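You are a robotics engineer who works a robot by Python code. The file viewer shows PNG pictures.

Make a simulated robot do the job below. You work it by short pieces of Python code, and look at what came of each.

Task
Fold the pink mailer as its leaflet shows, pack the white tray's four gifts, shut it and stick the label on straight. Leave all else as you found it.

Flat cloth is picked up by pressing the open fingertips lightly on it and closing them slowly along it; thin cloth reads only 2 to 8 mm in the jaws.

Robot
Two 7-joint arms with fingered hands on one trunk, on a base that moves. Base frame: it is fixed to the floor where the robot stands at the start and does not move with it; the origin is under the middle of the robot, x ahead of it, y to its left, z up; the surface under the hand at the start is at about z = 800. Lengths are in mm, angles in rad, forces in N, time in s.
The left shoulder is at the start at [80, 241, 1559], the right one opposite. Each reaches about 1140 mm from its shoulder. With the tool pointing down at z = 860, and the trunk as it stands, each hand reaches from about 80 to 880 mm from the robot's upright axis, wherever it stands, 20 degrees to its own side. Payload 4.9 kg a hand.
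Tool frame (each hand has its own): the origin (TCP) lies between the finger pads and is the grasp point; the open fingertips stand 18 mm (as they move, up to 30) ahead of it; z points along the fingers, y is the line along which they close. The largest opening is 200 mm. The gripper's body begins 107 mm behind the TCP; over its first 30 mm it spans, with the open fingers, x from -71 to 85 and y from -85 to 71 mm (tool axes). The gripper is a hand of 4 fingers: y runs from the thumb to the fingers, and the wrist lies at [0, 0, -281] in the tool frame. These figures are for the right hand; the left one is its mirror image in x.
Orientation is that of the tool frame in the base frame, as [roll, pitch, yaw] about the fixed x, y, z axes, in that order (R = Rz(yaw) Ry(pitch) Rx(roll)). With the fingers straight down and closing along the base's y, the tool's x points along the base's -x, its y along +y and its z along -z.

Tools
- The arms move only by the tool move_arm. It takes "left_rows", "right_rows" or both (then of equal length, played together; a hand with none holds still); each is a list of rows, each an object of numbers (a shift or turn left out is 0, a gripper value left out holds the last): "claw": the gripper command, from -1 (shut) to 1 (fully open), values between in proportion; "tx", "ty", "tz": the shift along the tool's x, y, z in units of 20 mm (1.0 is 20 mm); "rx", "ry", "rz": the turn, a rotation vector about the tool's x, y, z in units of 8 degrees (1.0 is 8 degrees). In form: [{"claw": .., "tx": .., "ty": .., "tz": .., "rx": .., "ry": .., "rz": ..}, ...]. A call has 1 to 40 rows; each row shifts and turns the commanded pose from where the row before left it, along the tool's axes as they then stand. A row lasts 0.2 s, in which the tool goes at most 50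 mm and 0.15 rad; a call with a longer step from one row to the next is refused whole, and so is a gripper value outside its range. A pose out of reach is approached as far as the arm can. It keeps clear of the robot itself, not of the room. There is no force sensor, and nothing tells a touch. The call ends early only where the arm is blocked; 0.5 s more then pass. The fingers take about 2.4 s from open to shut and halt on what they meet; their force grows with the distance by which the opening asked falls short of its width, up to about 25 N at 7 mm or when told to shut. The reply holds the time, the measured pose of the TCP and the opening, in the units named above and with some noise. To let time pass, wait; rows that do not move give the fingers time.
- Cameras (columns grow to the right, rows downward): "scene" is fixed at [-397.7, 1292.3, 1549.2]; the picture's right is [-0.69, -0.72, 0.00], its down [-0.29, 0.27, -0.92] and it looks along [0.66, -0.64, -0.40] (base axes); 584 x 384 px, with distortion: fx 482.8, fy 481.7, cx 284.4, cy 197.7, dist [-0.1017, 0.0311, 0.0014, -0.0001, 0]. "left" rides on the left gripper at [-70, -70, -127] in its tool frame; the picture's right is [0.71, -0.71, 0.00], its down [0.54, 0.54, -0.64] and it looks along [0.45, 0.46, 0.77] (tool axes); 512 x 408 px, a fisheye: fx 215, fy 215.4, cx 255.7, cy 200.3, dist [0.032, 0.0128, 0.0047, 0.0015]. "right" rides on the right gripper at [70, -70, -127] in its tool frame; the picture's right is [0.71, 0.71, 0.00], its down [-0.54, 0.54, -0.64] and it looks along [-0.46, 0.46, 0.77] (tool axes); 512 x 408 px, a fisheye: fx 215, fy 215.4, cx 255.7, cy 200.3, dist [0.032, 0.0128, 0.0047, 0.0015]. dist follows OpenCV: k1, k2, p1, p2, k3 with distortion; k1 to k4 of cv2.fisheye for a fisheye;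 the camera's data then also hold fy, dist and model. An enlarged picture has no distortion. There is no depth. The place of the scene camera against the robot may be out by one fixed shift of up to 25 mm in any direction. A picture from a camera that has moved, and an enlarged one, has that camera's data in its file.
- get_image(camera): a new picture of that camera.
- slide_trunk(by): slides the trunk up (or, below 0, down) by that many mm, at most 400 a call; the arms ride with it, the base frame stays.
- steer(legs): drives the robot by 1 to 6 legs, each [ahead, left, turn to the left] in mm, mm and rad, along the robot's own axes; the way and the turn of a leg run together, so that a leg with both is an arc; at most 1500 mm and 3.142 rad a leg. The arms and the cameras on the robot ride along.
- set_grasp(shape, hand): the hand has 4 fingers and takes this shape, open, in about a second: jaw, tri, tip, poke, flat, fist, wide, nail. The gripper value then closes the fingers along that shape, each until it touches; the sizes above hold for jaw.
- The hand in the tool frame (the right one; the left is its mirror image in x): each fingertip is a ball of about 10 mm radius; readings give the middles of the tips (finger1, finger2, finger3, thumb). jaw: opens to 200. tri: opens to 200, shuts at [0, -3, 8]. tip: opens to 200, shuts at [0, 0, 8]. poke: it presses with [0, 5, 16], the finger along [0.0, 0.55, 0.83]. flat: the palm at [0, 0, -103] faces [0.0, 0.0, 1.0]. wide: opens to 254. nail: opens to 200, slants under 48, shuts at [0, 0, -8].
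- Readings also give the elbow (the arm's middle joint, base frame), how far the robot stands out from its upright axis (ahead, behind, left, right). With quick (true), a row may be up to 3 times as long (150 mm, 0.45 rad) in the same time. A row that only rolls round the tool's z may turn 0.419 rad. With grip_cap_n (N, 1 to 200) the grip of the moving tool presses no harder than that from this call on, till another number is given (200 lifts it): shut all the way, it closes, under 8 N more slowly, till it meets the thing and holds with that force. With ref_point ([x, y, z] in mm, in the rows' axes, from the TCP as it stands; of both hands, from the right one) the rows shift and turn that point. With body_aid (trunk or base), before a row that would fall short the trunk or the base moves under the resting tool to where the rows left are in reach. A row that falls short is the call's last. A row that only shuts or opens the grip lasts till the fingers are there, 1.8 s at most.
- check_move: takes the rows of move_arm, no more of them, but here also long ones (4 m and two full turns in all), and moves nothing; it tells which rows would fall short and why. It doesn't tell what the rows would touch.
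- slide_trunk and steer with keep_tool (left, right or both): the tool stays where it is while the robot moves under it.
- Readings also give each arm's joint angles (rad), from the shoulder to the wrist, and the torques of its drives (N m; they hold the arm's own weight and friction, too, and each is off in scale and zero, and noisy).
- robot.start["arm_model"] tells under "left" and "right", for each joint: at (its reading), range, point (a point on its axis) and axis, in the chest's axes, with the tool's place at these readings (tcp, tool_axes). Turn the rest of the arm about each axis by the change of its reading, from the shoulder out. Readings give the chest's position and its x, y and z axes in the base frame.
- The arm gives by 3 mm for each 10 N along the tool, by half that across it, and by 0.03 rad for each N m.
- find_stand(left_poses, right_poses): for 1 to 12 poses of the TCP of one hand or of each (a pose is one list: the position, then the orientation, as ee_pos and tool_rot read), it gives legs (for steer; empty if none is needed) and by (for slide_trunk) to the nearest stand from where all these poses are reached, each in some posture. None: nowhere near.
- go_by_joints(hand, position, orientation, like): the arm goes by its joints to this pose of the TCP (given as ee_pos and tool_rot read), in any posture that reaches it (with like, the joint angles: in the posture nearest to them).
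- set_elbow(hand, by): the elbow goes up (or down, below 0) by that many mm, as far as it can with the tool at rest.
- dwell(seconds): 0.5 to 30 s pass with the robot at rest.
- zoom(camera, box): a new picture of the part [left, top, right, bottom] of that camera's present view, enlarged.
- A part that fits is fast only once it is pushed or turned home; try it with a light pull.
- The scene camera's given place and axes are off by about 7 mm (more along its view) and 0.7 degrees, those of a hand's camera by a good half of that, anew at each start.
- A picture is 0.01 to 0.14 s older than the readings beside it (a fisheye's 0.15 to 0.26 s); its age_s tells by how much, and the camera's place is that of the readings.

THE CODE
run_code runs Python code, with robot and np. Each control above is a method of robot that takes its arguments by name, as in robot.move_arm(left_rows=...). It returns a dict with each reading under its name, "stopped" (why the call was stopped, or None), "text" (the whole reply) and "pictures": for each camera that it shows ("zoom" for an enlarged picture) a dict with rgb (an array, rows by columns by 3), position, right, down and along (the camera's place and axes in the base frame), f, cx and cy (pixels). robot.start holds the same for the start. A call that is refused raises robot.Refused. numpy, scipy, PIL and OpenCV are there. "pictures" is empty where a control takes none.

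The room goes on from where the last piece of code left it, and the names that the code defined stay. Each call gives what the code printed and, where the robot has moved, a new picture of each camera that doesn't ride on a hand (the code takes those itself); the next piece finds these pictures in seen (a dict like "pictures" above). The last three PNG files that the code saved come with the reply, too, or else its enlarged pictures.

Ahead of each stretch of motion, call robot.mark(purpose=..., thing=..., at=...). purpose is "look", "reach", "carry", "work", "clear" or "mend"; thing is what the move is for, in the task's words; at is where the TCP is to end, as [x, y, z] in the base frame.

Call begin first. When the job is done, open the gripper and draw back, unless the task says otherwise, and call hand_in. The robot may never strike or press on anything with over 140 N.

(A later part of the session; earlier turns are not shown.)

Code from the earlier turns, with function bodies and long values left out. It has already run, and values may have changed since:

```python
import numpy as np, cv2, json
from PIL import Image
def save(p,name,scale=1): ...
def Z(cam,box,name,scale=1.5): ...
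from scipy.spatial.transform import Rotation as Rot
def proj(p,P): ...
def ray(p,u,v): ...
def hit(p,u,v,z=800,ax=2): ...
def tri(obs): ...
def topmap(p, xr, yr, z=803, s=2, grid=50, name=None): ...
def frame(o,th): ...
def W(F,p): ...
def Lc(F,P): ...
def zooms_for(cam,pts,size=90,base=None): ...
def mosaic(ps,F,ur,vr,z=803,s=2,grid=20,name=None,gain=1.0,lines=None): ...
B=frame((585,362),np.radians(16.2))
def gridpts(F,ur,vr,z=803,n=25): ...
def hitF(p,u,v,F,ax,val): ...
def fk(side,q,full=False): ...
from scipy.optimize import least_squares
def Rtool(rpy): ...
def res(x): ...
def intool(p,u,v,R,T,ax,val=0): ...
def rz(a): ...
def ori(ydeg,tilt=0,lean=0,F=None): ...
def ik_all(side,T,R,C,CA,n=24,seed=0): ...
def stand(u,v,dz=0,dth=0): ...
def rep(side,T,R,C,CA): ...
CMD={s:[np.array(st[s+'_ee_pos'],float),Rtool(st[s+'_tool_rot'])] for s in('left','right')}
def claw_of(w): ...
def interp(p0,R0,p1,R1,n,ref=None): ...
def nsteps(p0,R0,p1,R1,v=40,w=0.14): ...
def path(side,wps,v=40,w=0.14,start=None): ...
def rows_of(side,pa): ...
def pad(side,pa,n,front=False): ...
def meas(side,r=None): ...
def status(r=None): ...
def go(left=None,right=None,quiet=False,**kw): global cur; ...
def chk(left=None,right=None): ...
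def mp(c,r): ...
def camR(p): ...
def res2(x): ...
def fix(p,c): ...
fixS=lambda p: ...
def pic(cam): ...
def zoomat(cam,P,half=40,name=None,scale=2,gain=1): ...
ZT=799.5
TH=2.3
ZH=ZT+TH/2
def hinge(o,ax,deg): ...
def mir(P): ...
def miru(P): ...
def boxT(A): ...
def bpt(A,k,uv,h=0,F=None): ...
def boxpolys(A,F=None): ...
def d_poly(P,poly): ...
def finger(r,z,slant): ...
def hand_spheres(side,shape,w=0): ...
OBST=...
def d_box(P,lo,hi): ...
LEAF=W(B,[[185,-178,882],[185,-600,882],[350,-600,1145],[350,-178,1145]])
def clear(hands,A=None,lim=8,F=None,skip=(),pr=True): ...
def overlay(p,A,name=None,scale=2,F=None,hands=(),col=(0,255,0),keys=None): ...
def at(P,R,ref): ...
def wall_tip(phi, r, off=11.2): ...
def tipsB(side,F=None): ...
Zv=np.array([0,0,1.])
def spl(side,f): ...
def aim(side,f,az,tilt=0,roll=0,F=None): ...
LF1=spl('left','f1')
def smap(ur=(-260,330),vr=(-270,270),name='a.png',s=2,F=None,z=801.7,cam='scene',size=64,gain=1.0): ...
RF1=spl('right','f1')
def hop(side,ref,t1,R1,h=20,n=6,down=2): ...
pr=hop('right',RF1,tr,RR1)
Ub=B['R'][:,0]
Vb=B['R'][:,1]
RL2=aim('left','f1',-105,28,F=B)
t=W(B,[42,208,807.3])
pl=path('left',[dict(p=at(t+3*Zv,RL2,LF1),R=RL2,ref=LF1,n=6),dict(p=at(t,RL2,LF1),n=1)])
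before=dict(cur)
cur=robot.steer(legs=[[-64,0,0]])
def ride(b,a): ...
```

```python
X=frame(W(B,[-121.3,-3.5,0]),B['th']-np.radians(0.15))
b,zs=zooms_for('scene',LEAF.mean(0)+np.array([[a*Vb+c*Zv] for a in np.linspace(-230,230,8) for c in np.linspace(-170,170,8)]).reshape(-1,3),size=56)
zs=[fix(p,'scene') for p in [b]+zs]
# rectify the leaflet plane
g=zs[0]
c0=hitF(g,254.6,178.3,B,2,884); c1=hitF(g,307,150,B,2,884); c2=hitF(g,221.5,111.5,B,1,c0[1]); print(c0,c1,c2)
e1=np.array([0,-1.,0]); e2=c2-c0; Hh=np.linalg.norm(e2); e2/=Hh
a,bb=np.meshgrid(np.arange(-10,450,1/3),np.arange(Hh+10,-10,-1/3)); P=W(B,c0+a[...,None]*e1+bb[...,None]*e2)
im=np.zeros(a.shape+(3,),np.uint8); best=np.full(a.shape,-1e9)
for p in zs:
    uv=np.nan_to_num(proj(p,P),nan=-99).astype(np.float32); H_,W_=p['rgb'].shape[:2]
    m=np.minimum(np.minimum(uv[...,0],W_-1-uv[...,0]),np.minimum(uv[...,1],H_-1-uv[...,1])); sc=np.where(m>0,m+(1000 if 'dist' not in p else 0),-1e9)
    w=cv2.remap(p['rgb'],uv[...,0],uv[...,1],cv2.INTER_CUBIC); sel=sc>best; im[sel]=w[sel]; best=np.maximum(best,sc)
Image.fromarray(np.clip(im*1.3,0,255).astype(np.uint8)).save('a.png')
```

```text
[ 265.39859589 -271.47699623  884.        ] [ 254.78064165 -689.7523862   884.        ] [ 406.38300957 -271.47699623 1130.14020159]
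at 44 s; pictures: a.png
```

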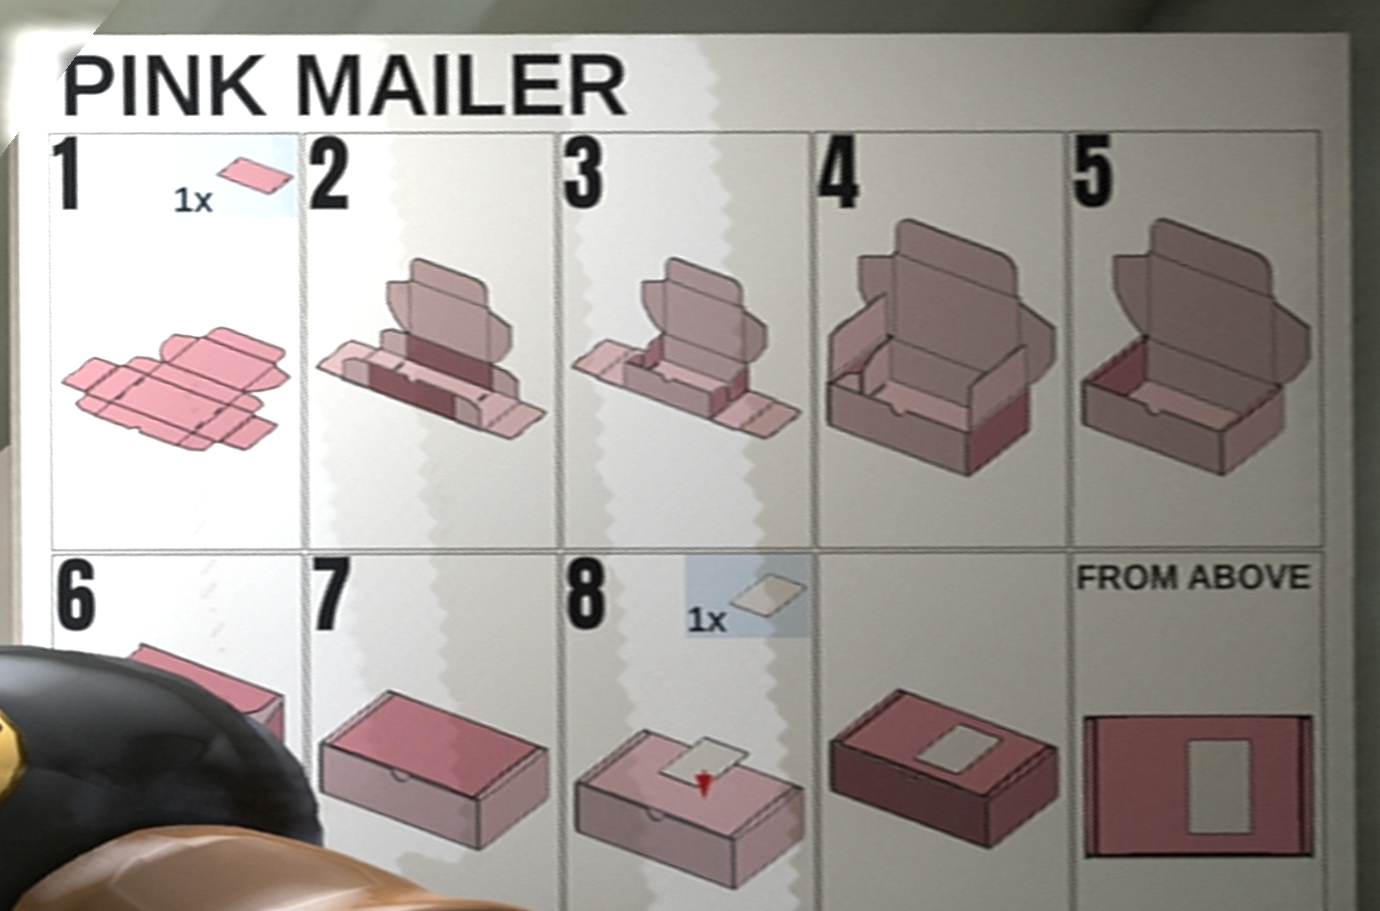

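```python
def seesaw(F,deg,ue=-151.5):
    c=W(B,[ue,0,ZT]); Q=Rot.from_rotvec(-Vb*np.radians(deg)).as_matrix()
    return dict(o=Q@(F['o']-c)+c,R=Q@F['R'],th=F['th'])
def hor(side,f,zaz,pitch,roll,F=None):
    """tool z toward azimuth zaz, pitched down; f1 on the right of z (left hand) or on the left (right hand); roll lowers f1"""
    F=F or B; a=np.radians(zaz); z=np.array([np.cos(a),np.sin(a),0]); x=np.array([-np.sin(a),np.cos(a),0]); R=np.stack([x,np.cross(z,x),z],1)
    R=R@Rot.from_euler('x',pitch,degrees=True).as_matrix()@Rot.from_euler('z',roll*(1 if side=='left' else -1),degrees=True).as_matrix()
    return F['R']@R
def fdir(side,f,R):
    d=Lc(dict(o=np.zeros(3),R=B['R']),R@(np.array([np.sign(spl(side,f)[0])*.695,0,.719]))); return np.degrees(np.arctan2(d[1],d[0])).round(),np.degrees(np.arcsin(-d[2])).round()
X25=seesaw(X,25)
for zaz,pi,ro in[(-61,10,20),(-61,20,15),(-65,25,20),(-70,30,20),(-75,35,20),(-70,30,10)]:
    Rk=hor('left','f1',zaz,pi,ro); print(zaz,pi,ro,fdir('left','f1',Rk),'turn',np.degrees(Rot.from_matrix(Rk@CMD['left'][1].T).magnitude()).round())
    t=bpt({},'lid',(165,95),-26,X25); print(Lc(B,t).round(),end=' '); clear([('left','nail',10,at(t,Rk,LF1),Rk)],{},lim=25,F=X25)
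    for phi,r in[(50,100),(80,85),(115,70)]:
        t=bpt(dict(b=phi),'lid',(66.5+r,85),-11.2); print('  ',phi,Lc(B,t).round(),end=' '); clear([('left','nail',10,at(t,Rk,LF1),Rk)],dict(b=phi),lim=15)
```

```text
-61 10 20 (np.float64(-105.0), np.float64(21.0)) turn 108.0
[ 36.  91. 860.] [(-1.8, 'l:f1.prox', 'dL'), (13.0, 'l:f1.dist', 'lid'), (16.7, 'l:cam', 'table'), (20.5, 'l:cam', 'mat')]
   50 [ 18.  81. 870.] [(-5.6, 'l:f1.prox', 'dL'), (-1.4, 'l:f1.dist', 'lid')]
   80 [-29.  81. 882.] [(-0.3, 'l:f1.tip', 'lid'), (1.6, 'l:f1.dist', 'dL'), (13.0, 'l:f1.tip', 'b')]
   115 [-74.  81. 869.] [(-0.4, 'l:f1.tip', 'lid'), (1.6, 'l:f1.tip', 'b'), (3.3, 'l:f1.dist', 'dL'), (10.2, 'l:f1.dist', 'eBL')]
-61 20 15 (np.float64(-109.0), np.float64(25.0)) turn 99.0
[ 36.  91. 860.] [(-4.5, 'l:f1.prox', 'dL'), (12.6, 'l:f1.dist', 'lid')]
   50 [ 18.  81. 870.] [(-6.6, 'l:f1.prox', 'dL'), (-1.5, 'l:f1.dist', 'lid')]
   80 [-29.  81. 882.] [(-0.4, 'l:f1.tip', 'lid'), (2.0, 'l:f1.dist', 'dL'), (13.0, 'l:f1.tip', 'b')]
   115 [-74.  81. 869.] [(-0.4, 'l:f1.tip', 'lid'), (1.6, 'l:f1.tip', 'b'), (4.0, 'l:f1.dist', 'dL'), (11.3, 'l:f1.dist', 'eBL')]
-65 25 20 (np.float64(-115.0), np.float64(31.0)) turn 101.0
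[ 36.  91. 860.] [(-9.1, 'l:f1.prox', 'dL'), (11.3, 'l:f1.dist', 'lid'), (18.4, 'l:f2.mid', 't')]
   50 [ 18.  81. 870.] [(-7.8, 'l:f1.prox', 'dL'), (-1.9, 'l:f1.dist', 'lid')]
   80 [-29.  81. 882.] [(-0.4, 'l:f1.tip', 'lid'), (2.7, 'l:f1.dist', 'dL'), (13.0, 'l:f1.tip', 'b')]
   115 [-74.  81. 869.] [(-0.4, 'l:f1.tip', 'lid'), (1.6, 'l:f1.tip', 'b'), (4.7, 'l:f1.dist', 'dL'), (12.7, 'l:f1.dist', 'eBL')]
-70 30 20 (np.float64(-122.0), np.float64(34.0)) turn 102.0
[ 36.  91. 860.] [(-13.4, 'l:f1.prox', 'dL'), (4.2, 'l:f2.mid', 't'), (10.5, 'l:f1.dist', 'lid')]
   50 [ 18.  81. 870.] [(-5.7, 'l:f1.prox', 'dL'), (-1.5, 'l:f1.dist', 'lid')]
   80 [-29.  81. 882.] [(-0.4, 'l:f1.tip', 'lid'), (3.6, 'l:f1.dist', 'dL'), (13.0, 'l:f1.tip', 'b')]
   115 [-74.  81. 869.] [(-0.4, 'l:f1.tip', 'lid'), (1.6, 'l:f1.tip', 'b'), (5.2, 'l:f1.dist', 'dL'), (13.4, 'l:f1.dist', 'eBL')]
-75 35 20 (np.float64(-130.0), np.float64(37.0)) turn 103.0
[ 36.  91. 860.] [(-13.5, 'l:f1.prox', 'dL'), (-7.0, 'l:f2.mid', 't'), (9.5, 'l:f1.mid', 'lid')]
   50 [ 18.  81. 870.] [(-3.0, 'l:f1.prox', 'dL'), (-1.0, 'l:f1.mid', 'lid')]
   80 [-29.  81. 882.] [(-0.4, 'l:f1.tip', 'lid'), (4.5, 'l:f1.dist', 'dL'), (13.0, 'l:f1.tip', 'b')]
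   115 [-74.  81. 869.] [(-0.4, 'l:f1.tip', 'lid'), (1.6, 'l:f1.tip', 'b'), (5.3, 'l:f1.tip', 'dL'), (13.9, 'l:f1.dist', 'eBL')]
-70 30 10 (np.float64(-121.0), np.float64(28.0)) turn 97.0
[ 36.  91. 860.] [(-5.2, 'l:f1.prox', 'dL'), (12.3, 'l:f1.dist', 'lid'), (23.0, 'l:f2.mid', 't')]
   50 [ 18.  81. 870.] [(-0.3, 'l:f1.tip', 'lid'), (-0.2, 'l:f1.dist', 'dL')]
   80 [-29.  81. 882.] [(-0.4, 'l:f1.tip', 'lid'), (3.6, 'l:f1.dist', 'dL'), (13.0, 'l:f1.tip', 'b')]
   115 [-74.  81. 869.] [(-0.4, 'l:f1.tip', 'lid'), (1.6, 'l:f1.tip', 'b'), (5.0, 'l:f1.dist', 'dL'), (12.7, 'l:f1.dist', 'eBL')]
at 44 s; pictures: none, as the robot has not moved
```

```python
Rk=hor('left','f1',-70,28,8); ts=W(B,[45,190,865])
p0,R0=CMD['left']; t0=p0+R0@LF1
pl=path('left',[dict(p=at(t0+25*Zv+5*Ub,R0,LF1),n=1),dict(p=at(ts,Rk,LF1),R=Rk,ref=LF1,n=13)])
Rs=aim('right','f1',90,25,F=B); t1=W(B,[-176.5,-85,812])
pr=hop('right',RF1,t1,Rs,n=6); 
for i,(p,R,g) in enumerate(pl): clear([('left','nail',10,p,R)],{},lim=20)
n0=len(pr)
pr=pad('right',pr,12)+path('right',[dict(p=at(W(B,[-177,-85,ZT+1]),Rs,RF1),n=5)],start=pr[-1][:2])
clear([('left','nail',10,*pl[-1][:2]),('right','tip',10,*pr[-1][:2])],{},lim=20,F=X25)
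chk(pl,pr)
```

```text
[]
[]
[]
[]
[]
[]
[]
[]
[]
[]
[(13.3, 'l:f3.mid', 'glue')]
[(9.5, 'l:f3.prox', 'glue')]
[(15.3, 'l:f3.prox', 'glue')]
[(9.2, 'l:th.prox', 'glue')]
[(-0.8, 'r:f1.tip', 'base'), (6.0, 'r:f1.tip', 'f'), (9.2, 'l:th.prox', 'glue'), (16.0, 'r:f1.tip', 'table'), (18.2, 'r:f1.tip', 'oR')]
every row is in reach
left fingertips at the last pose, as now bent (base frame): [[571.0, 557.0, 867.0], [700.0, 624.0, 895.0], [817.0, 712.0, 902.0], [695.0, 638.0, 869.0]]
right fingertips at the last pose, as now bent (base frame): [[437.0, 227.0, 803.0], [490.0, 99.0, 845.0], [512.0, -24.0, 925.0], [462.0, 91.0, 846.0]]
at 44 s; pictures: scene
```

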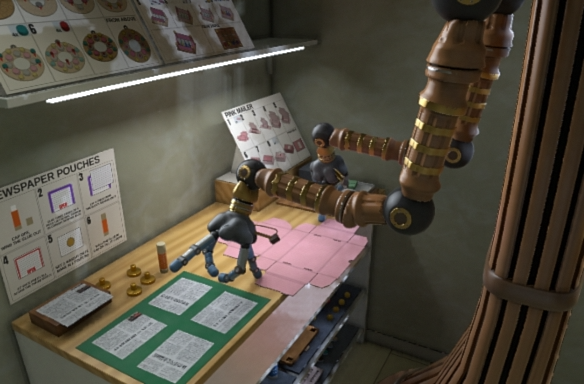

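```python
ts=W(B,[10,183,876])
pl=path('left',[dict(p=at(t0+25*Zv,R0,LF1),n=1),dict(p=at(ts,Rk,LF1),R=Rk,ref=LF1,n=13)])
bad=[clear([('left','nail',10,p,R)],{},lim=25,pr=False) for p,R,g in pl[1:]]; print(bad)
print(clear([('left','nail',10,*pl[-1][:2])],{},lim=25,F=X25,pr=False))
if all(b[0][0]>18 for b in bad if b):
    robot.mark(purpose='work',thing='pink mailer',at=list(pr[-1][0]))
    go(pl,pr); print(tipsB('left',B)[0],tipsB('right',B)[0])
    zs=zoomat('scene',W(B,[-30,0,850]),62); overlay(zs,{},'a.png',F=X25)
    overlay(pic('left'),{},'b.png',F=X25)
```

```text
[[], [], [], [], [], [], [], [], [(24.1, 'l:f3.dist', 'glue')], [(5.9, 'l:f3.dist', 'glue')], [(6.6, 'l:f3.mid', 'glue')], [(14.0, 'l:f3.mid', 'glue')], [(21.7, 'l:f3.prox', 'glue')]]
[(21.7, 'l:f3.prox', 'glue')]
at 44 s; pictures: none, as the robot has not moved
```

```python
ts=W(B,[5,183,886])
pl=path('left',[dict(p=at(t0+25*Zv,R0,LF1),n=1),dict(p=at(ts,Rk,LF1),R=Rk,ref=LF1,n=13)])
pl=[(p+Zv*28*np.sin(np.pi*(i/13)**1.6),R,g) for i,(p,R,g) in enumerate(pl)]
bad=[clear([('left','nail',10,p,R)],{},lim=32,pr=False) for p,R,g in pl[1:]]; print(bad)
if all(b[0][0]>24 for b in bad if b):
    robot.mark(purpose='work',thing='pink mailer',at=list(pr[-1][0]))
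    go(pl,pr); print(tipsB('left',B)[0],tipsB('right',B)[0])
    zs=zoomat('scene',W(B,[-30,0,850]),62); overlay(zs,{},'a.png',F=X25)
    overlay(pic('left'),{},'b.png',F=X25)
```

```text
[[(28.2, 'l:f1.tip', 'table'), (28.5, 'l:f1.tip', 'iL')], [], [], [], [], [], [], [], [], [(29.3, 'l:f3.dist', 'glue')], [(30.6, 'l:f3.dist', 'glue')], [(31.3, 'l:f3.mid', 'glue')], [(30.6, 'l:f3.mid', 'glue')]]
t 48.2 stopped: None
left B [146.3 213.  899.1] err [ 0.  -0.1  1. ] [-0.1 -0.2  0.1] w 10.4 tips [[-145.6, 0.3, -12.7], [0.1, 15.7, -7.7], [145.9, -0.5, -12.5], [0.6, -15.2, -7.8]] 
    q [0.408, 0.478, -0.112, 0.829, 1.161, -1.422, -1.936] tq [-1.31, 26.94, 2.54, 11.28, 1.64, -0.63, 0.37] elbow [-310.  320. 1181.]
right B [-178.7 -222.3  853.1] err [-1.7 -1.2  2.4] [0.7 0.2 0.5] w 10.6 tips [[145.9, 0.1, -13.5], [-0.4, 15.4, 8.3], [-146.4, 0.1, -13.0], [0.4, -15.1, 7.9]] 
    q [0.021, -0.182, -0.347, 1.84, -0.473, -1.784, 0.239] tq [0.2, 7.74, 0.1, 14.18, -1.2, -0.19, 0.19] elbow [-575. -240. 1112.]
[  3.9 182.8 887. ] [-180.   -83.7  805.4]
at 48 s; pictures: scene, a.png, b.png
```

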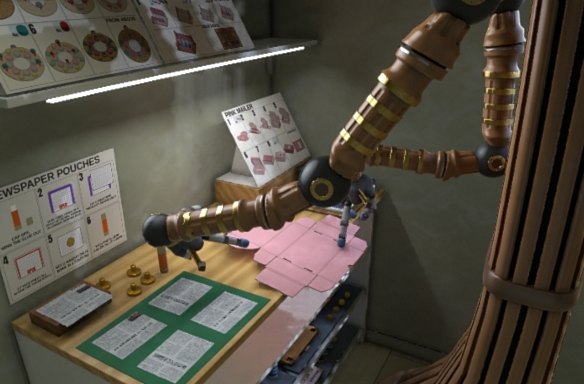

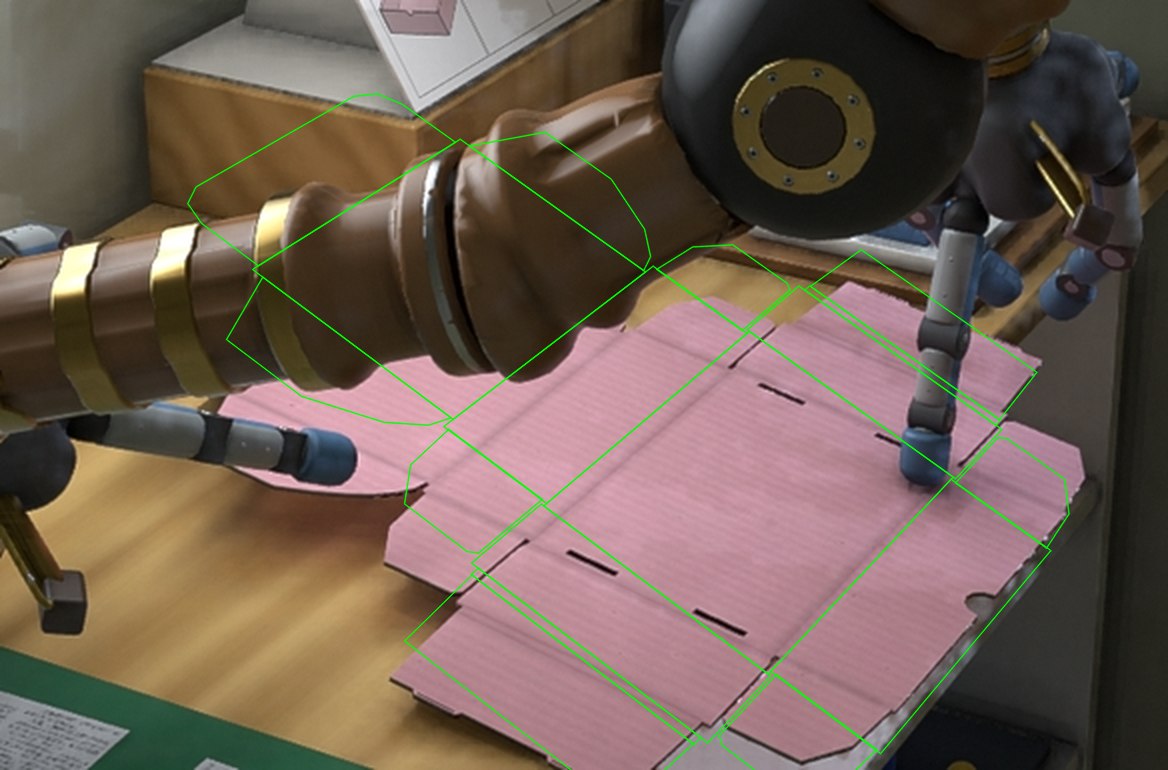

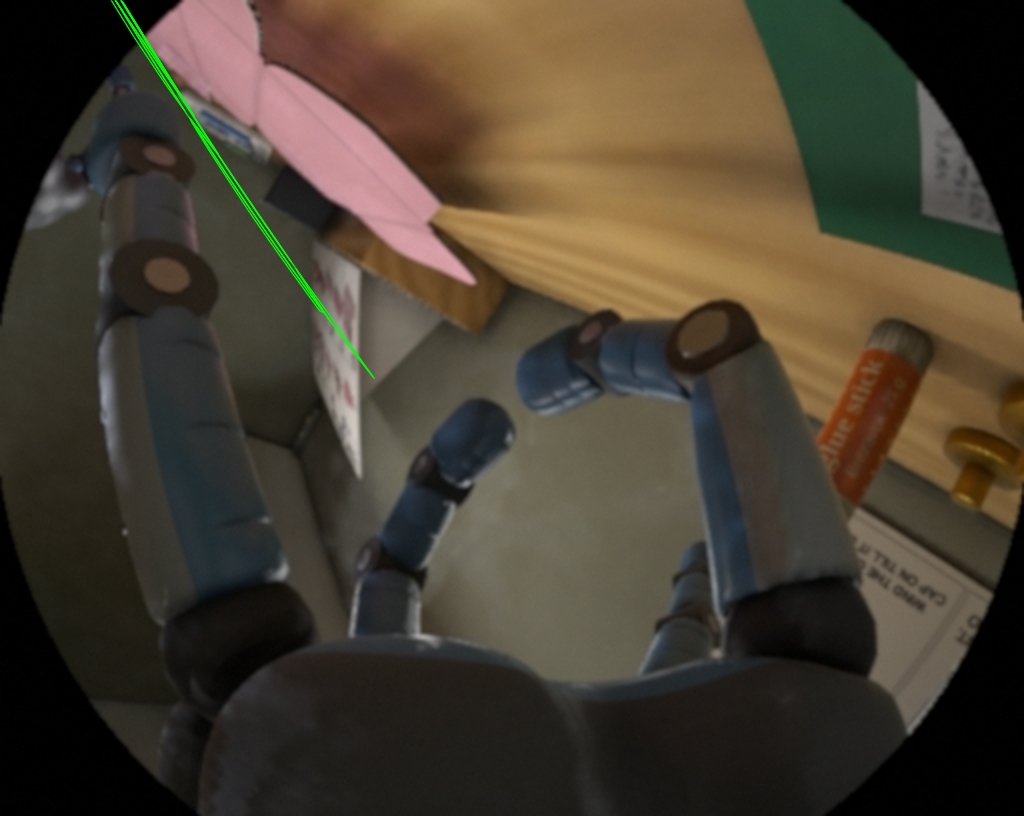

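```python
def fitpts(obs,A0,free,F0,saw=0,move=True,sc=2):
    def mk(x):
        A=dict(A0); A.update({k:x[4+i] for i,k in enumerate(free)})
        F=frame(F0['o']+B['R']@np.array([x[0],x[1],0]),F0['th']+np.radians(x[2]))
        return A,F,seesaw(F,x[3])
    def f(x):
        A,F,Fs=mk(x); r=[]
        for p,(u,v),k,uv in obs:
            P=bpt(A,k,uv[:2],uv[2] if len(uv)>2 else TH/2,Fs); r+=list(np.cross(ray(p,(u+.5)/sc-.5,(v+.5)/sc-.5),P-p['position']))
        return np.r_[r,x[:3]*(0.02 if move else 30),(x[3]-saw)*(0.02 if saw else 50),(x[4:]-[A0.get(k,0) for k in free])*0.02]
    s=least_squares(f,np.r_[0,0,0,saw,[A0.get(k,0) for k in free]]); A,F,Fs=mk(s.x)
    print('shift',s.x[:3].round(1),'saw',s.x[3].round(1),{k:round(float(A[k]),1) for k in free},'res',np.linalg.norm(s.fun[:3*len(obs)].reshape(-1,3),axis=1).round(1))
    return A,F,Fs
pl_=pic('left')
ob=[(zs,(592,562),'base',(35,102)),(zs,(719,621),'base',(-35,102)),(zs,(781,393),'base',(35,-102)),(zs,(392,679),'iL',(60.5,239.3)),(zs,(385,563),'eBL',(111,167.5)),(zs,(965,603),'f',(-118.5,0)),(zs,(428,484),'lid',(131,97.5)),(zs,(1041,361),'iR',(-60.5,-239.3)),(pl_,(440,205),'dL',(233,151)),(pl_,(265,63),'lid',(131,97.5))]
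A,F,Fs=fitpts(ob,{},['b','lid','f','oL','oR'],X,saw=13)
overlay(zs,A,'a.png',F=Fs); overlay(pl_,A,'b.png',F=Fs);
```

```text
shift [ 0.4 -0.4 -0.1] saw 9.7 {'b': -1.3, 'lid': 2.0, 'f': -6.2, 'oL': -0.4, 'oR': -0.9} res [0.3 0.4 0.2 0.7 0.1 0.7 0.8 0.2 0.1 0.2]
at 48 s; pictures: a.png, b.png
```

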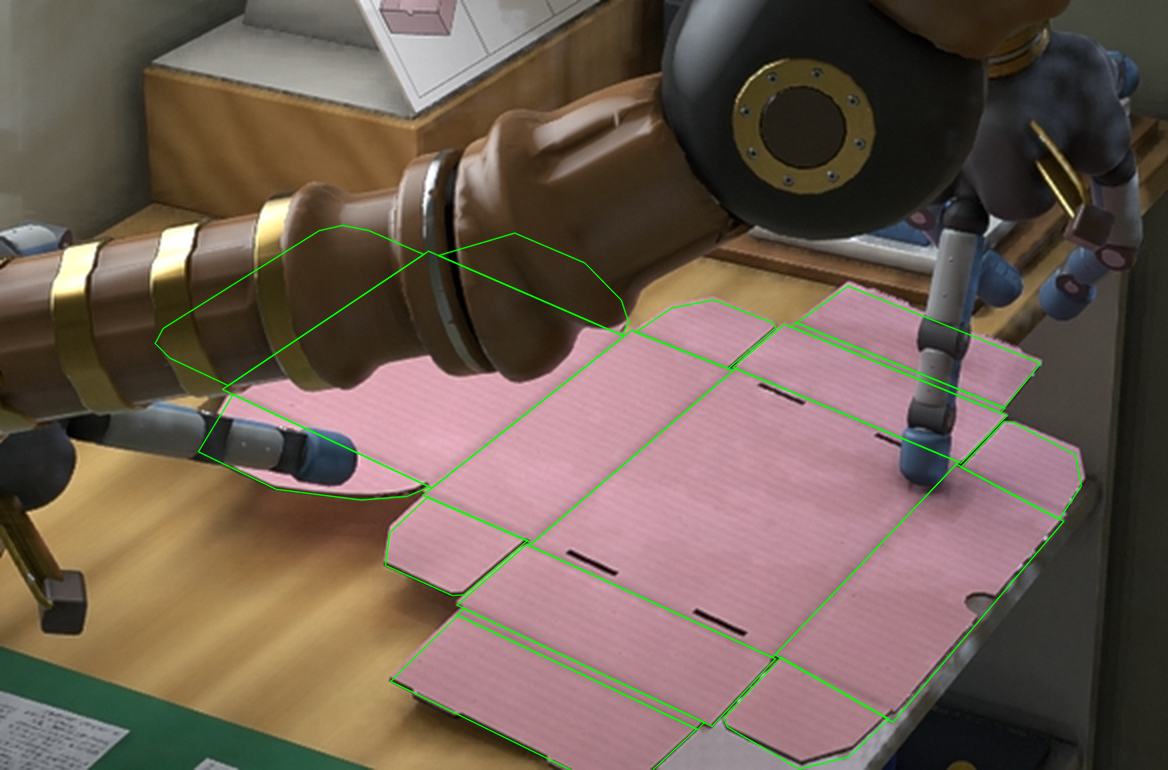

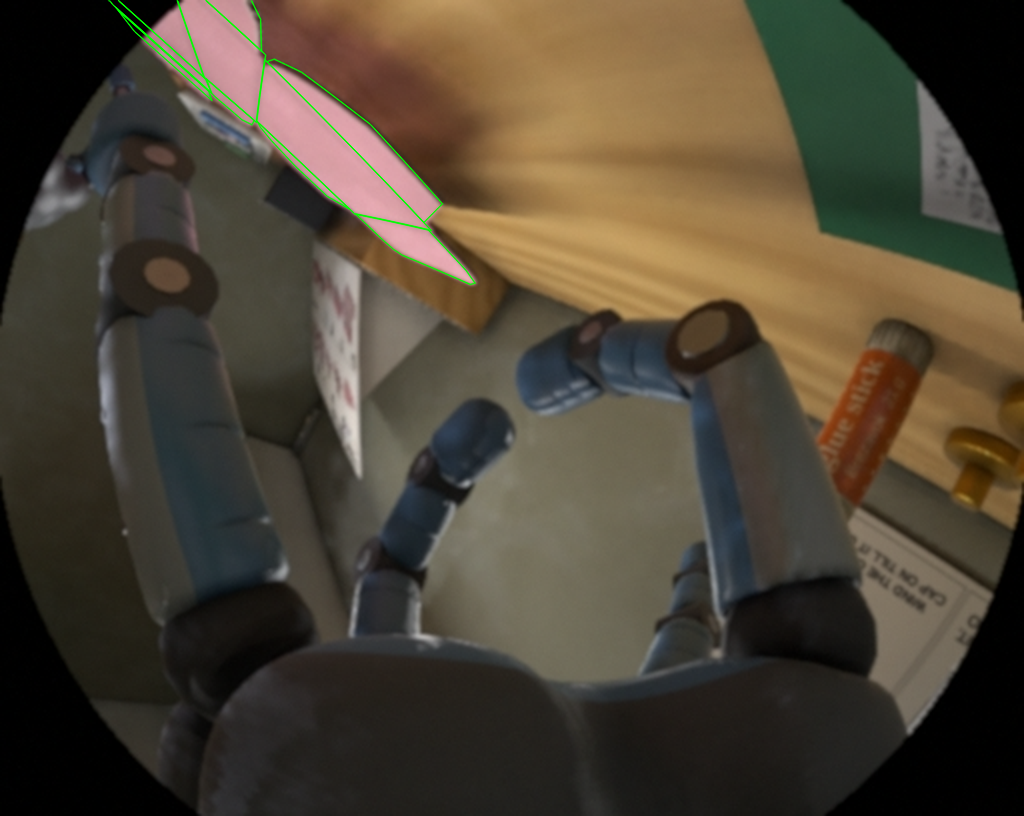

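```python
X=F
X26=seesaw(X,26)
wp=[W(B,[12,168,848]),W(B,[20,88,845])]
pl=path('left',[dict(p=at(w,Rk,LF1),n=3) for w in wp])
for a in(22,26,30):
  for p,R,g in pl[1:]: print(a,Lc(B,p+R@LF1).round(),end=' '); clear([('left','nail',10,p,R)],{},lim=22,F=seesaw(X,a))
```

```text
22 [ 10. 173. 861.] [(10.7, 'l:f3.prox', 'glue'), (19.8, 'l:f1.tip', 'eBL'), (20.5, 'l:th.prox', 'mat')]
22 [ 12. 168. 848.] [(2.5, 'l:f3.prox', 'glue'), (8.1, 'l:th.prox', 'mat'), (10.4, 'l:th.prox', 'table'), (20.0, 'l:f1.tip', 'eBL')]
22 [ 15. 141. 847.] [(8.9, 'l:palm', 'glue'), (9.4, 'l:th.prox', 'table'), (13.8, 'l:f1.tip', 'eBL'), (15.6, 'l:f1.tip', 'dL'), (21.3, 'l:th.prox', 'mat')]
22 [ 17. 115. 846.] [(3.2, 'l:f1.mid', 'dL'), (8.4, 'l:th.prox', 'table'), (13.0, 'l:palm', 'glue'), (15.5, 'l:f1.tip', 'eBL'), (16.7, 'l:f1.tip', 'b'), (19.1, 'l:f1.tip', 'lid')]
22 [ 20.  88. 845.] [(-7.5, 'l:f1.prox', 'dL'), (7.4, 'l:th.prox', 'table'), (9.1, 'l:f1.dist', 'lid'), (16.3, 'l:f1.tip', 'b'), (18.1, 'l:f2.mid', 't'), (20.0, 'l:f1.dist', 'eBL')]
26 [ 10. 173. 861.] [(10.7, 'l:f3.prox', 'glue'), (20.5, 'l:th.prox', 'mat')]
26 [ 12. 168. 848.] [(2.5, 'l:f3.prox', 'glue'), (8.1, 'l:th.prox', 'mat'), (10.4, 'l:th.prox', 'table')]
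26 [ 15. 141. 847.] [(8.9, 'l:palm', 'glue'), (9.4, 'l:th.prox', 'table'), (21.3, 'l:th.prox', 'mat')]
26 [ 17. 115. 846.] [(8.4, 'l:th.prox', 'table'), (13.0, 'l:palm', 'glue'), (15.1, 'l:f1.mid', 'dL')]
26 [ 20.  88. 845.] [(7.2, 'l:f1.prox', 'dL'), (7.4, 'l:th.prox', 'table'), (21.3, 'l:f1.dist', 'lid')]
30 [ 10. 173. 861.] [(10.7, 'l:f3.prox', 'glue'), (20.5, 'l:th.prox', 'mat')]
30 [ 12. 168. 848.] [(2.5, 'l:f3.prox', 'glue'), (8.1, 'l:th.prox', 'mat'), (10.4, 'l:th.prox', 'table')]
30 [ 15. 141. 847.] [(8.9, 'l:palm', 'glue'), (9.4, 'l:th.prox', 'table'), (21.3, 'l:th.prox', 'mat')]
30 [ 17. 115. 846.] [(8.4, 'l:th.prox', 'table'), (13.0, 'l:palm', 'glue')]
30 [ 20.  88. 845.] [(7.4, 'l:th.prox', 'table')]
at 48 s; pictures: none, as the robot has not moved
```

```python
X29=seesaw(X,29); best=[]
for zaz in(-45,-52,-60):
 for pi in(20,28,36):
  for ro in(0,8,16):
   for u,z in[(15,850),(15,858),(25,858),(25,866)]:
    Rt=hor('left','f1',zaz,pi,ro); m=99;mg=99
    for v in(168,125,88):
        c=clear([('left','nail',10,at(W(B,[u,v,z]),Rt,LF1),Rt)],{},lim=60,F=X29,pr=False)
        for d,a,b_ in c:
            m=min(m,d-(14 if b_=='glue' else 0))
    best.append((m,zaz,pi,ro,u,z,fdir('left','f1',Rt)))
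for b_ in sorted(best,reverse=True)[:10]: print(b_)
```

```text
(7.399999999999999, -60, 20, 16, 15, 850, (np.float64(-108.0), np.float64(25.0)))
(6.800000000000001, -52, 20, 16, 15, 850, (np.float64(-100.0), np.float64(25.0)))
(6.199999999999999, -45, 20, 16, 15, 850, (np.float64(-93.0), np.float64(25.0)))
(5.0, -60, 20, 16, 25, 858, (np.float64(-108.0), np.float64(25.0)))
(3.3, -52, 20, 16, 25, 858, (np.float64(-100.0), np.float64(25.0)))
(2.6, -52, 28, 16, 15, 850, (np.float64(-103.0), np.float64(30.0)))
(2.6, -60, 28, 16, 15, 850, (np.float64(-111.0), np.float64(30.0)))
(2.3, -45, 20, 16, 25, 858, (np.float64(-93.0), np.float64(25.0)))
(2.2, -45, 28, 16, 15, 850, (np.float64(-96.0), np.float64(30.0)))
(2.2, -60, 20, 16, 15, 858, (np.float64(-108.0), np.float64(25.0)))
at 48 s; pictures: none, as the robot has not moved
```

```python
Rk=hor('left','f1',-52,20,15)
pl=path('left',[dict(p=at(W(B,[13,168,860]),Rk,LF1),R=Rk,ref=LF1,n=4),dict(p=at(W(B,[15,130,854]),Rk,LF1),n=2),dict(p=at(W(B,[17,86,854]),Rk,LF1),n=2)])
cs=[clear([('left','nail',10,p,R)],{},lim=25,F=seesaw(X,28)) for p,R,g in pl]
pr=path('right',[dict(p=CMD['right'][0]-9*Zv+1*Ub,n=4)])
robot.mark(purpose='work',thing='pink mailer lid',at=list(pl[-1][0]))
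if min(d for c in cs for d,a,b_ in c if b_ in('glue','table','mat'))>9:
    go(pl[:4],pr); print(tipsB('left',B)[0],tipsB('right',B)[0])
    zs=zoomat('scene',W(B,[-30,0,850]),62); overlay(zs,{},'a.png',F=seesaw(X,28))
    overlay(pic('left'),{},'b.png',F=seesaw(X,28))
```

```text
[]
[]
[]
[]
[(23.1, 'l:f1.tip', 'eBL'), (23.6, 'l:f3.mid', 'glue')]
[(20.0, 'l:f1.dist', 'dL'), (21.5, 'l:f3.mid', 'glue'), (22.7, 'l:f1.dist', 'eBL'), (24.0, 'l:cam', 'mat')]
[(11.1, 'l:f1.mid', 'dL'), (22.5, 'l:f1.dist', 'eBL'), (23.3, 'l:f1.tip', 'b'), (23.7, 'l:f1.tip', 'lid'), (24.1, 'l:cam', 'mat')]
[(2.1, 'l:f1.prox', 'dL'), (16.3, 'l:f1.dist', 'lid'), (20.9, 'l:f1.dist', 'b'), (22.5, 'l:f1.mid', 'eBL')]
t 49.5 stopped: None
left B [136.1 235.1 891.6] err [-1.7  0.1  0.6] [-0.3 -0.2 -0.3] w 10.4 tips [[-145.6, 0.3, -12.7], [0.1, 15.7, -7.7], [145.9, -0.5, -12.5], [0.6, -15.2, -7.8]] 
    q [0.412, 0.281, -0.014, 1.014, 1.3, -1.241, -2.016] tq [-1.76, 22.62, 2.21, 11.62, 1.84, -0.5, 0.38] elbow [-382.  295. 1143.]
right B [-179.4 -222.4  844.6] err [-3.4 -1.4  2.9] [0.9 0.1 0.5] w 10.6 tips [[147.2, 0.4, -14.0], [-0.4, 15.4, 8.3], [-146.4, 0.1, -13.0], [0.4, -15.1, 7.9]] 
    q [0.023, -0.18, -0.347, 1.815, -0.469, -1.765, 0.25] tq [0.53, 8.42, 0.8, 13.75, -1.2, -0.16, 0.21] elbow [-574. -235. 1114.]
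[  9.7 168.5 860.8] [-180.3  -82.3  797.2]
at 49 s; pictures: scene, a.png, b.png
```

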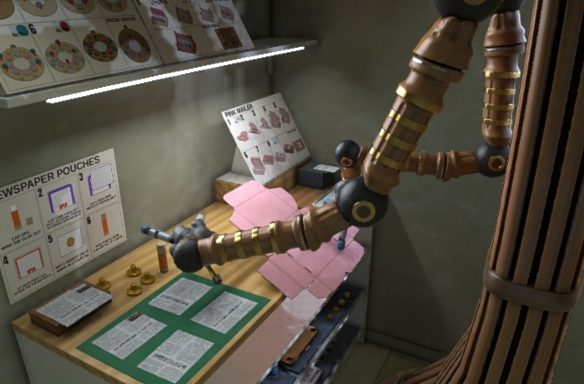

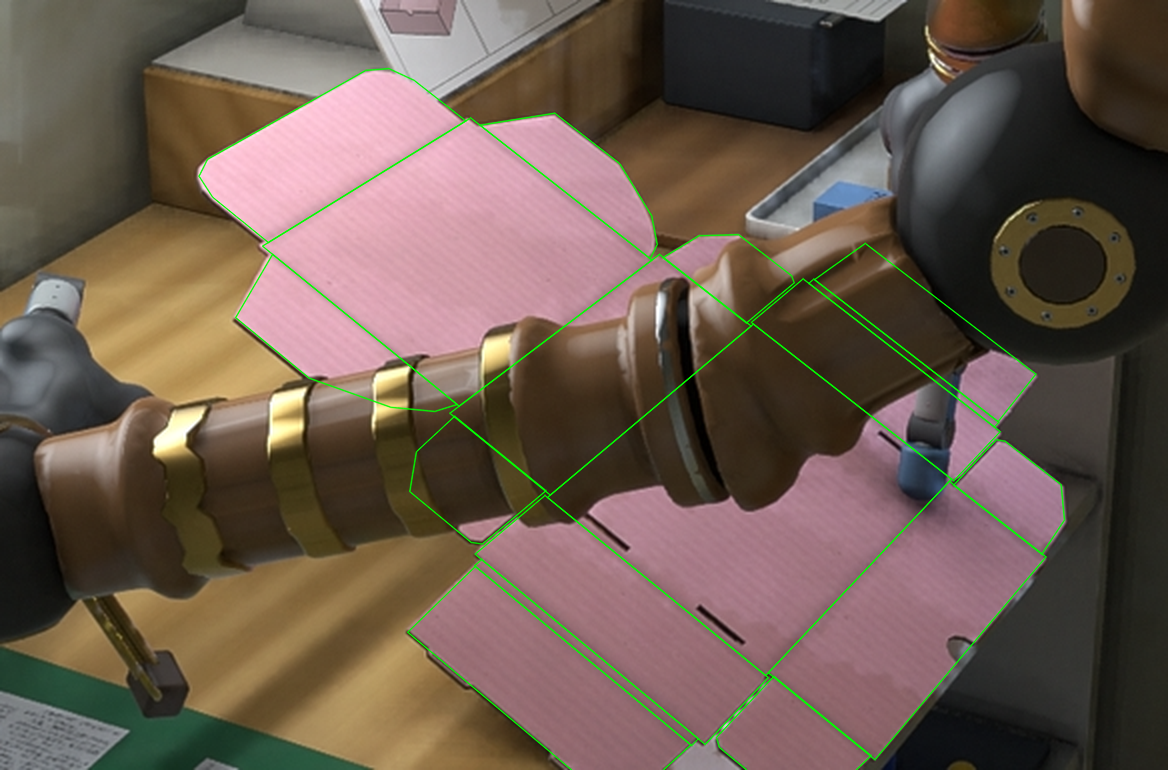

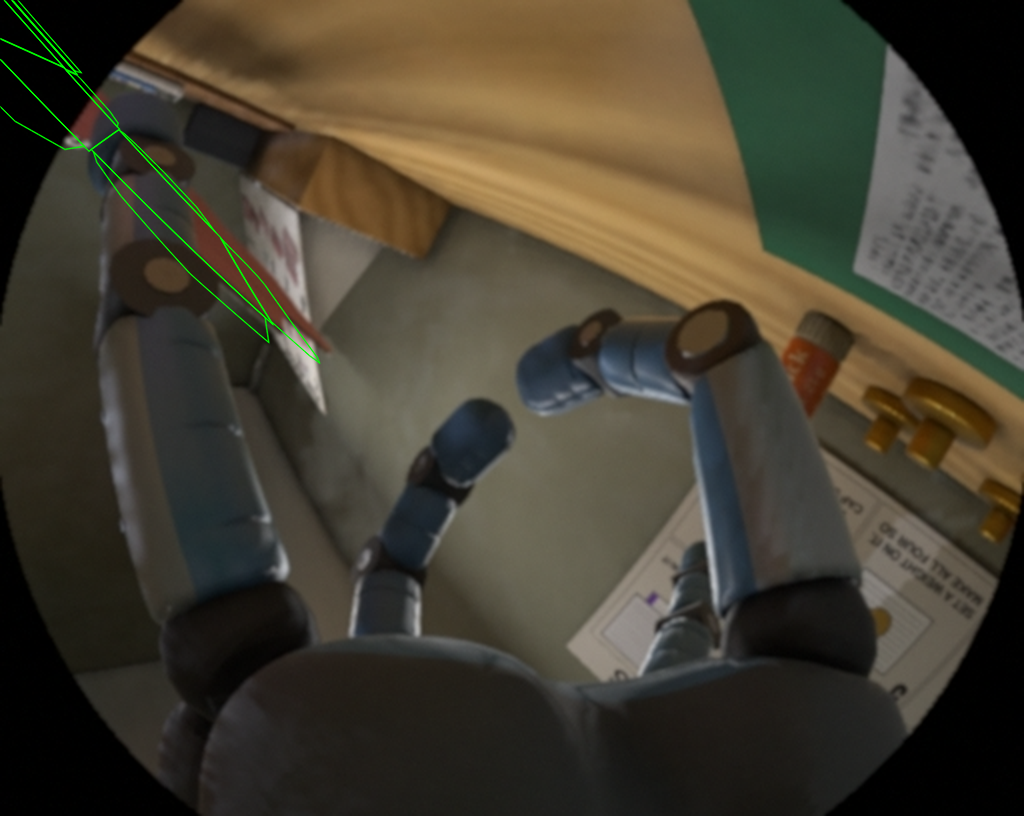

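```python
def lidtip(phi,r,v=88): return bpt(dict(b=phi),'lid',(66.5+r,v),-11.2)
for az,tl,ro in[(90,25,25),(90,22,35),(80,22,30),(70,25,25),(60,28,20),(45,30,10)]:
    Rt=aim('right','f1',az,tl,ro,F=B); pt=at(W(X,[10,-88,811]),Rt,RF1); print(az,tl,ro,fdir('right','f1',Rt))
    for phi in(100,110,120):
        print('   ',phi,[c for c in clear([('right','tip',10,pt,Rt)],dict(b=phi),lim=12,pr=False) if c[1]!='r:f1.tip'])
for phi,r in[(45,92),(60,88),(80,80),(100,72),(115,70)]:
    print(phi,Lc(B,lidtip(phi,r)).round(),end=' '); clear([('left','nail',10,at(lidtip(phi,r),Rk,LF1),Rk)],dict(b=phi),lim=15)
```

```text
90 25 25 (np.float64(39.0), np.float64(59.0))
    100 []
    110 [(2.7, 'r:palm', 'dR')]
    120 [(-12.4, 'r:palm', 'dR'), (6.8, 'r:palm', 'lid')]
90 22 35 (np.float64(35.0), np.float64(49.0))
    100 []
    110 []
    120 [(2.2, 'r:palm', 'dR')]
80 22 30 (np.float64(29.0), np.float64(53.0))
    100 []
    110 []
    120 [(-1.7, 'r:palm', 'dR')]
70 25 25 (np.float64(19.0), np.float64(59.0))
    100 []
    110 []
    120 [(-8.2, 'r:palm', 'dR'), (-1.1, 'r:palm', 'lid'), (2.2, 'r:palm', 't')]
60 28 20 (np.float64(10.0), np.float64(65.0))
    100 []
    110 [(6.7, 'r:palm', 'dR'), (9.6, 'r:palm', 'lid')]
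    120 [(-16.6, 'r:palm', 'dR'), (-16.6, 'r:palm', 'lid'), (-15.3, 'r:palm', 't')]
45 30 10 (np.float64(10.0), np.float64(73.0))
    100 []
    110 [(-10.1, 'r:palm', 'dR'), (-8.6, 'r:neck', 't'), (-4.9, 'r:palm', 'lid')]
    120 [(-24.8, 'r:palm', 'lid'), (-24.8, 'r:palm', 't'), (-15.5, 'r:palm', 'dR')]
45 [ 19.  83. 858.] [(-13.3, 'l:f1.mid', 'dL'), (-2.9, 'l:f1.dist', 'lid')]
60 [ -0.  84. 871.] [(-8.2, 'l:f1.prox', 'dL'), (-1.5, 'l:f1.dist', 'lid')]
80 [-29.  84. 877.] [(-0.3, 'l:f1.tip', 'lid'), (0.0, 'l:f1.dist', 'dL'), (8.7, 'l:f1.tip', 'b')]
100 [-55.  84. 874.] [(-0.4, 'l:f1.tip', 'lid'), (1.4, 'l:f1.dist', 'dL'), (2.7, 'l:f1.tip', 'b'), (10.3, 'l:f1.dist', 'eBL')]
115 [-73.  84. 869.] [(-0.4, 'l:f1.tip', 'lid'), (1.6, 'l:f1.tip', 'b'), (2.1, 'l:f1.dist', 'dL'), (9.2, 'l:f1.dist', 'eBL')]
at 49 s; pictures: none, as the robot has not moved
```

```python
Rk2=hor('left','f1',-66,24,10); Rh2=aim('right','f1',75,25,22,F=B)
def sw(s,a,h=10.5,v=-88): a=np.radians(a); return W(B,[-151.5+s*np.cos(a)-h*np.sin(a),v,ZT+s*np.sin(a)+h*np.cos(a)])
plA=pl[4:]
pr=path('right',[dict(p=at(sw(-12,25,10.5,-86),Rs,RF1),n=2),dict(p=at(sw(12,24,11.5),Rs,RF1),n=2),dict(p=at(sw(36,17,10),Rh2,RF1),R=Rh2,ref=RF1,n=4),dict(p=at(sw(42,0,6),Rh2,RF1),n=4)])
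plB=path('left',[dict(p=at(W(B,[14,86,856]),Rk2,LF1),R=Rk2,ref=LF1,n=8),dict(p=at(lidtip(52,90),Rk2,LF1),n=4)],start=plA[-1][:2])
for p,R,g in plB[::3]: clear([('left','nail',10,p,R)],None,lim=25)
robot.mark(purpose='work',thing='pink mailer back wall',at=list(plB[-1][0]))
go(plA+plB,pad('right',pr,16,front=True)); print(tipsB('left',B)[0],tipsB('right',B)[0])
zs=zoomat('scene',W(B,[-50,0,870]),62); overlay(zs,dict(b=52),'a.png')
overlay(pic('right'),dict(b=52),'b.png');
```

```text
[]
[(24.0, 'l:th.prox', 'table')]
[(21.0, 'l:th.prox', 'table')]
[(24.2, 'l:th.prox', 'table')]
t 53.2 stopped: None
left B [147.9 121.6 884.8] err [-1.  -0.5  2.1] [-0.4 -0.6 -0.3] w 10.4 tips [[-145.3, -0.2, -12.8], [0.1, 15.7, -7.7], [145.9, -0.5, -12.5], [0.6, -15.2, -7.8]] 
    q [0.276, 0.391, -0.103, 0.874, 1.271, -1.253, -1.96] tq [-2.16, 24.44, 1.5, 12.18, 2.36, -1.44, 0.8] elbow [-332.  281. 1162.]
right B [-166.  -214.9  858.1] err [-3.1 -0.4  6.1] [ 3.1 -0.7  1.5] w 10.6 tips [[148.0, 1.6, -15.5], [-0.4, 15.4, 8.3], [-146.4, 0.1, -13.0], [0.4, -15.1, 7.9]] 
    q [0.003, -0.284, -0.377, 1.895, -0.627, -1.546, 0.675] tq [0.41, 4.69, -1.41, 9.96, -0.86, 0.55, 0.14] elbow [-623. -235. 1118.]
[  8.2  84.2 865.5] [-113.6  -80.5  821.6]
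at 53 s; pictures: scene, a.png, b.png
```

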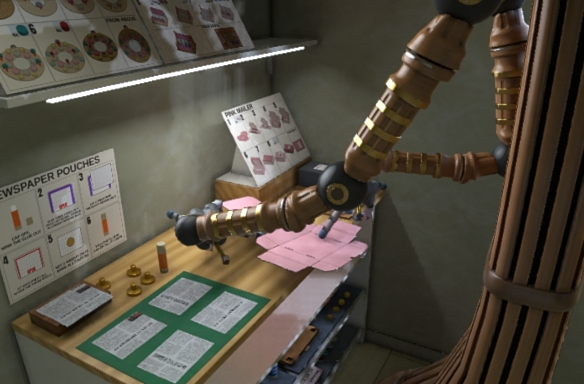

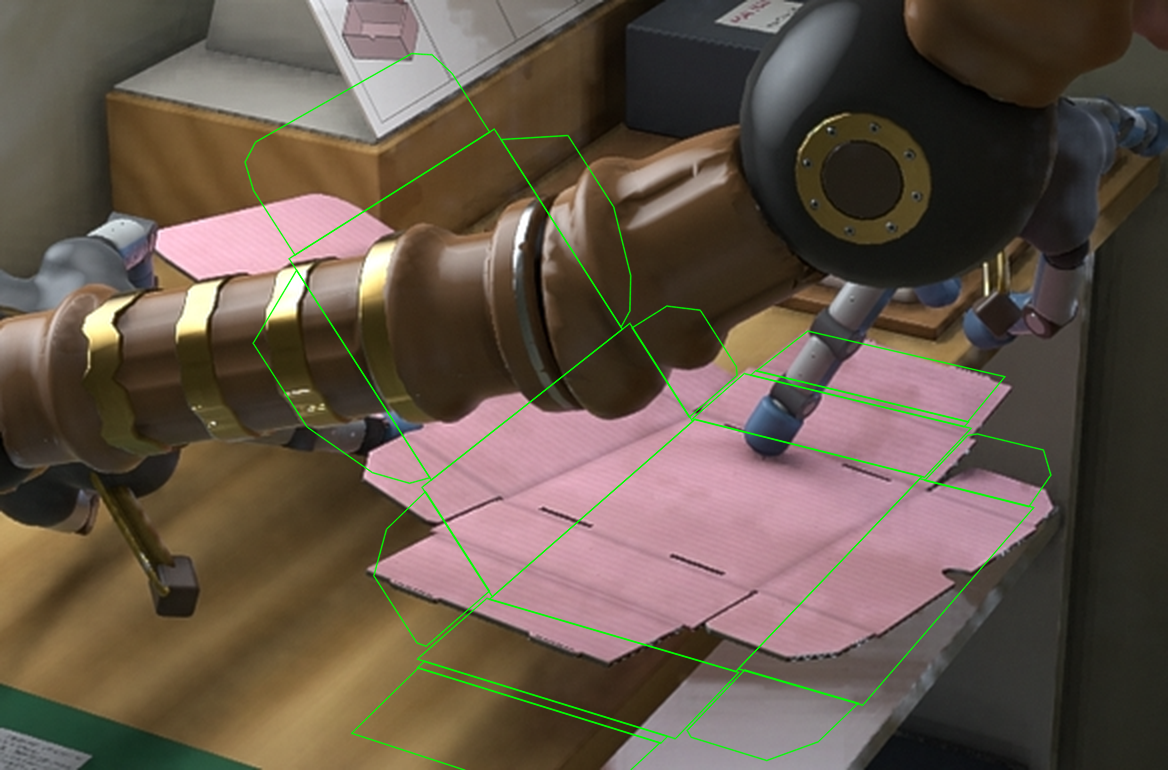

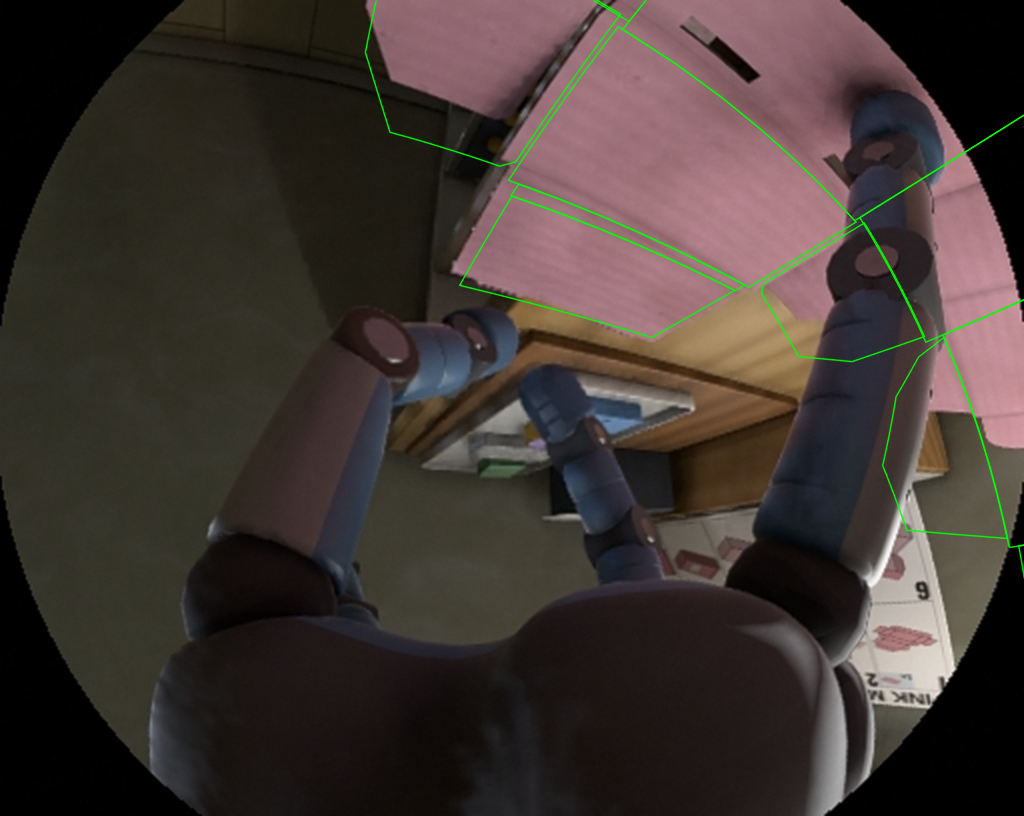

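```python
def fit6(obs,A0,free,F0,x0=(0,0,0,0,0,0),sc=2):
    c=W(F0,[0,0,ZH])
    def mk(x):
        A=dict(A0); A.update({k:x[6+i] for i,k in enumerate(free)}); Q=Rot.from_rotvec(B['R']@np.radians(x[3:6])).as_matrix()
        return A,dict(o=Q@(F0['o']-c)+c+B['R']@x[:3],R=Q@F0['R'],th=F0['th'])
    def f(x):
        A,F=mk(x); r=[]
        for p,(u,v),k,uv in obs:
            P=bpt(A,k,uv[:2],uv[2] if len(uv)>2 else TH/2,F); r+=list(np.cross(ray(p,(u+.5)/sc-.5,(v+.5)/sc-.5),P-p['position']))
        return np.r_[r,x[:6]*0.01,(x[6:]-[A0.get(k,0) for k in free])*0.03]
    s=least_squares(f,np.r_[x0,[A0.get(k,0) for k in free]]); A,F=mk(s.x)
    print('pose',s.x[:6].round(1),{k:round(float(A[k]),1) for k in free},'res',np.linalg.norm(s.fun[:3*len(obs)].reshape(-1,3),axis=1).round(1))
    return A,F
pr_=pic('right')
ob=[(zs,(567,517),'base',(35,102)),(zs,(697,564),'base',(-35,102)),(zs,(867,472),'base',(-35,-102)),(zs,(368,572),'iL',(60.5,239.3)),(zs,(608,661),'iL',(-60.5,239.3)),(zs,(363,478),'eBL',(111,167.5)),(zs,(943,575),'f',(-118.5,0)),(zs,(1010,386),'iR',(-60.5,-239.3)),(zs,(875,636),'f',(-129.5,106)),(zs,(322,194),'t',(313,-78)),(pr_,(720,50),'base',(-35,-102)),(pr_,(452,270),'iR',(-60.5,-239.3)),(pr_,(392,82),'eFR',(-111,-167.5))]
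A,F=fit6(ob,{},['b','lid','f','oL','oR'],X)
overlay(zs,A,'a.png',F=F); overlay(pr_,A,'b.png',F=F); overlay(pic('left'),A,'c.png',F=F)
for k,uv in[('base',(-66,-108)),('base',(66,-108)),('base',(-66,108)),('base',(66,108)),('iR',(-30,-239)),('iR',(60,-239)),('oR',(-30,-172))]: print(k,uv,Lc(B,bpt(A,k,uv,-TH/2,F)).round(1))
clear([('left','nail',10,*meas('left')),('right','tip',10,*meas('right'))],A,F=F);
```

```text
pose [-5.6  1.  24.4 12.9 -4.2  0. ] {'b': 13.7, 'lid': 1.6, 'f': -2.4, 'oL': -0.3, 'oR': 12.7} res [0.5 0.2 0.4 0.5 0.3 1.  1.5 0.7 1.4 0.1 0.9 0.6 1.3]
base (-66, -108) [-191.8 -107.2  795.1]
base (66, -108) [ -60.1 -108.8  804.6]
base (-66, 108) [-192.6  103.4  843.2]
base (66, 108) [-61.  101.8 852.7]
iR (-30, -239) [-157.4 -238.8  797. ]
iR (60, -239) [ -67.7 -239.9  803.5]
oR (-30, -172) [-156.6 -171.8  797.2]
[(-8.8, 'l:f1.mid', 'dL'), (-4.7, 'l:f1.dist', 'lid'), (-1.1, 'l:f1.tip', 'b'), (0.3, 'r:f1.tip', 'base'), (4.5, 'l:f1.dist', 'eBL')]
at 53 s; pictures: a.png, b.png, c.png
```

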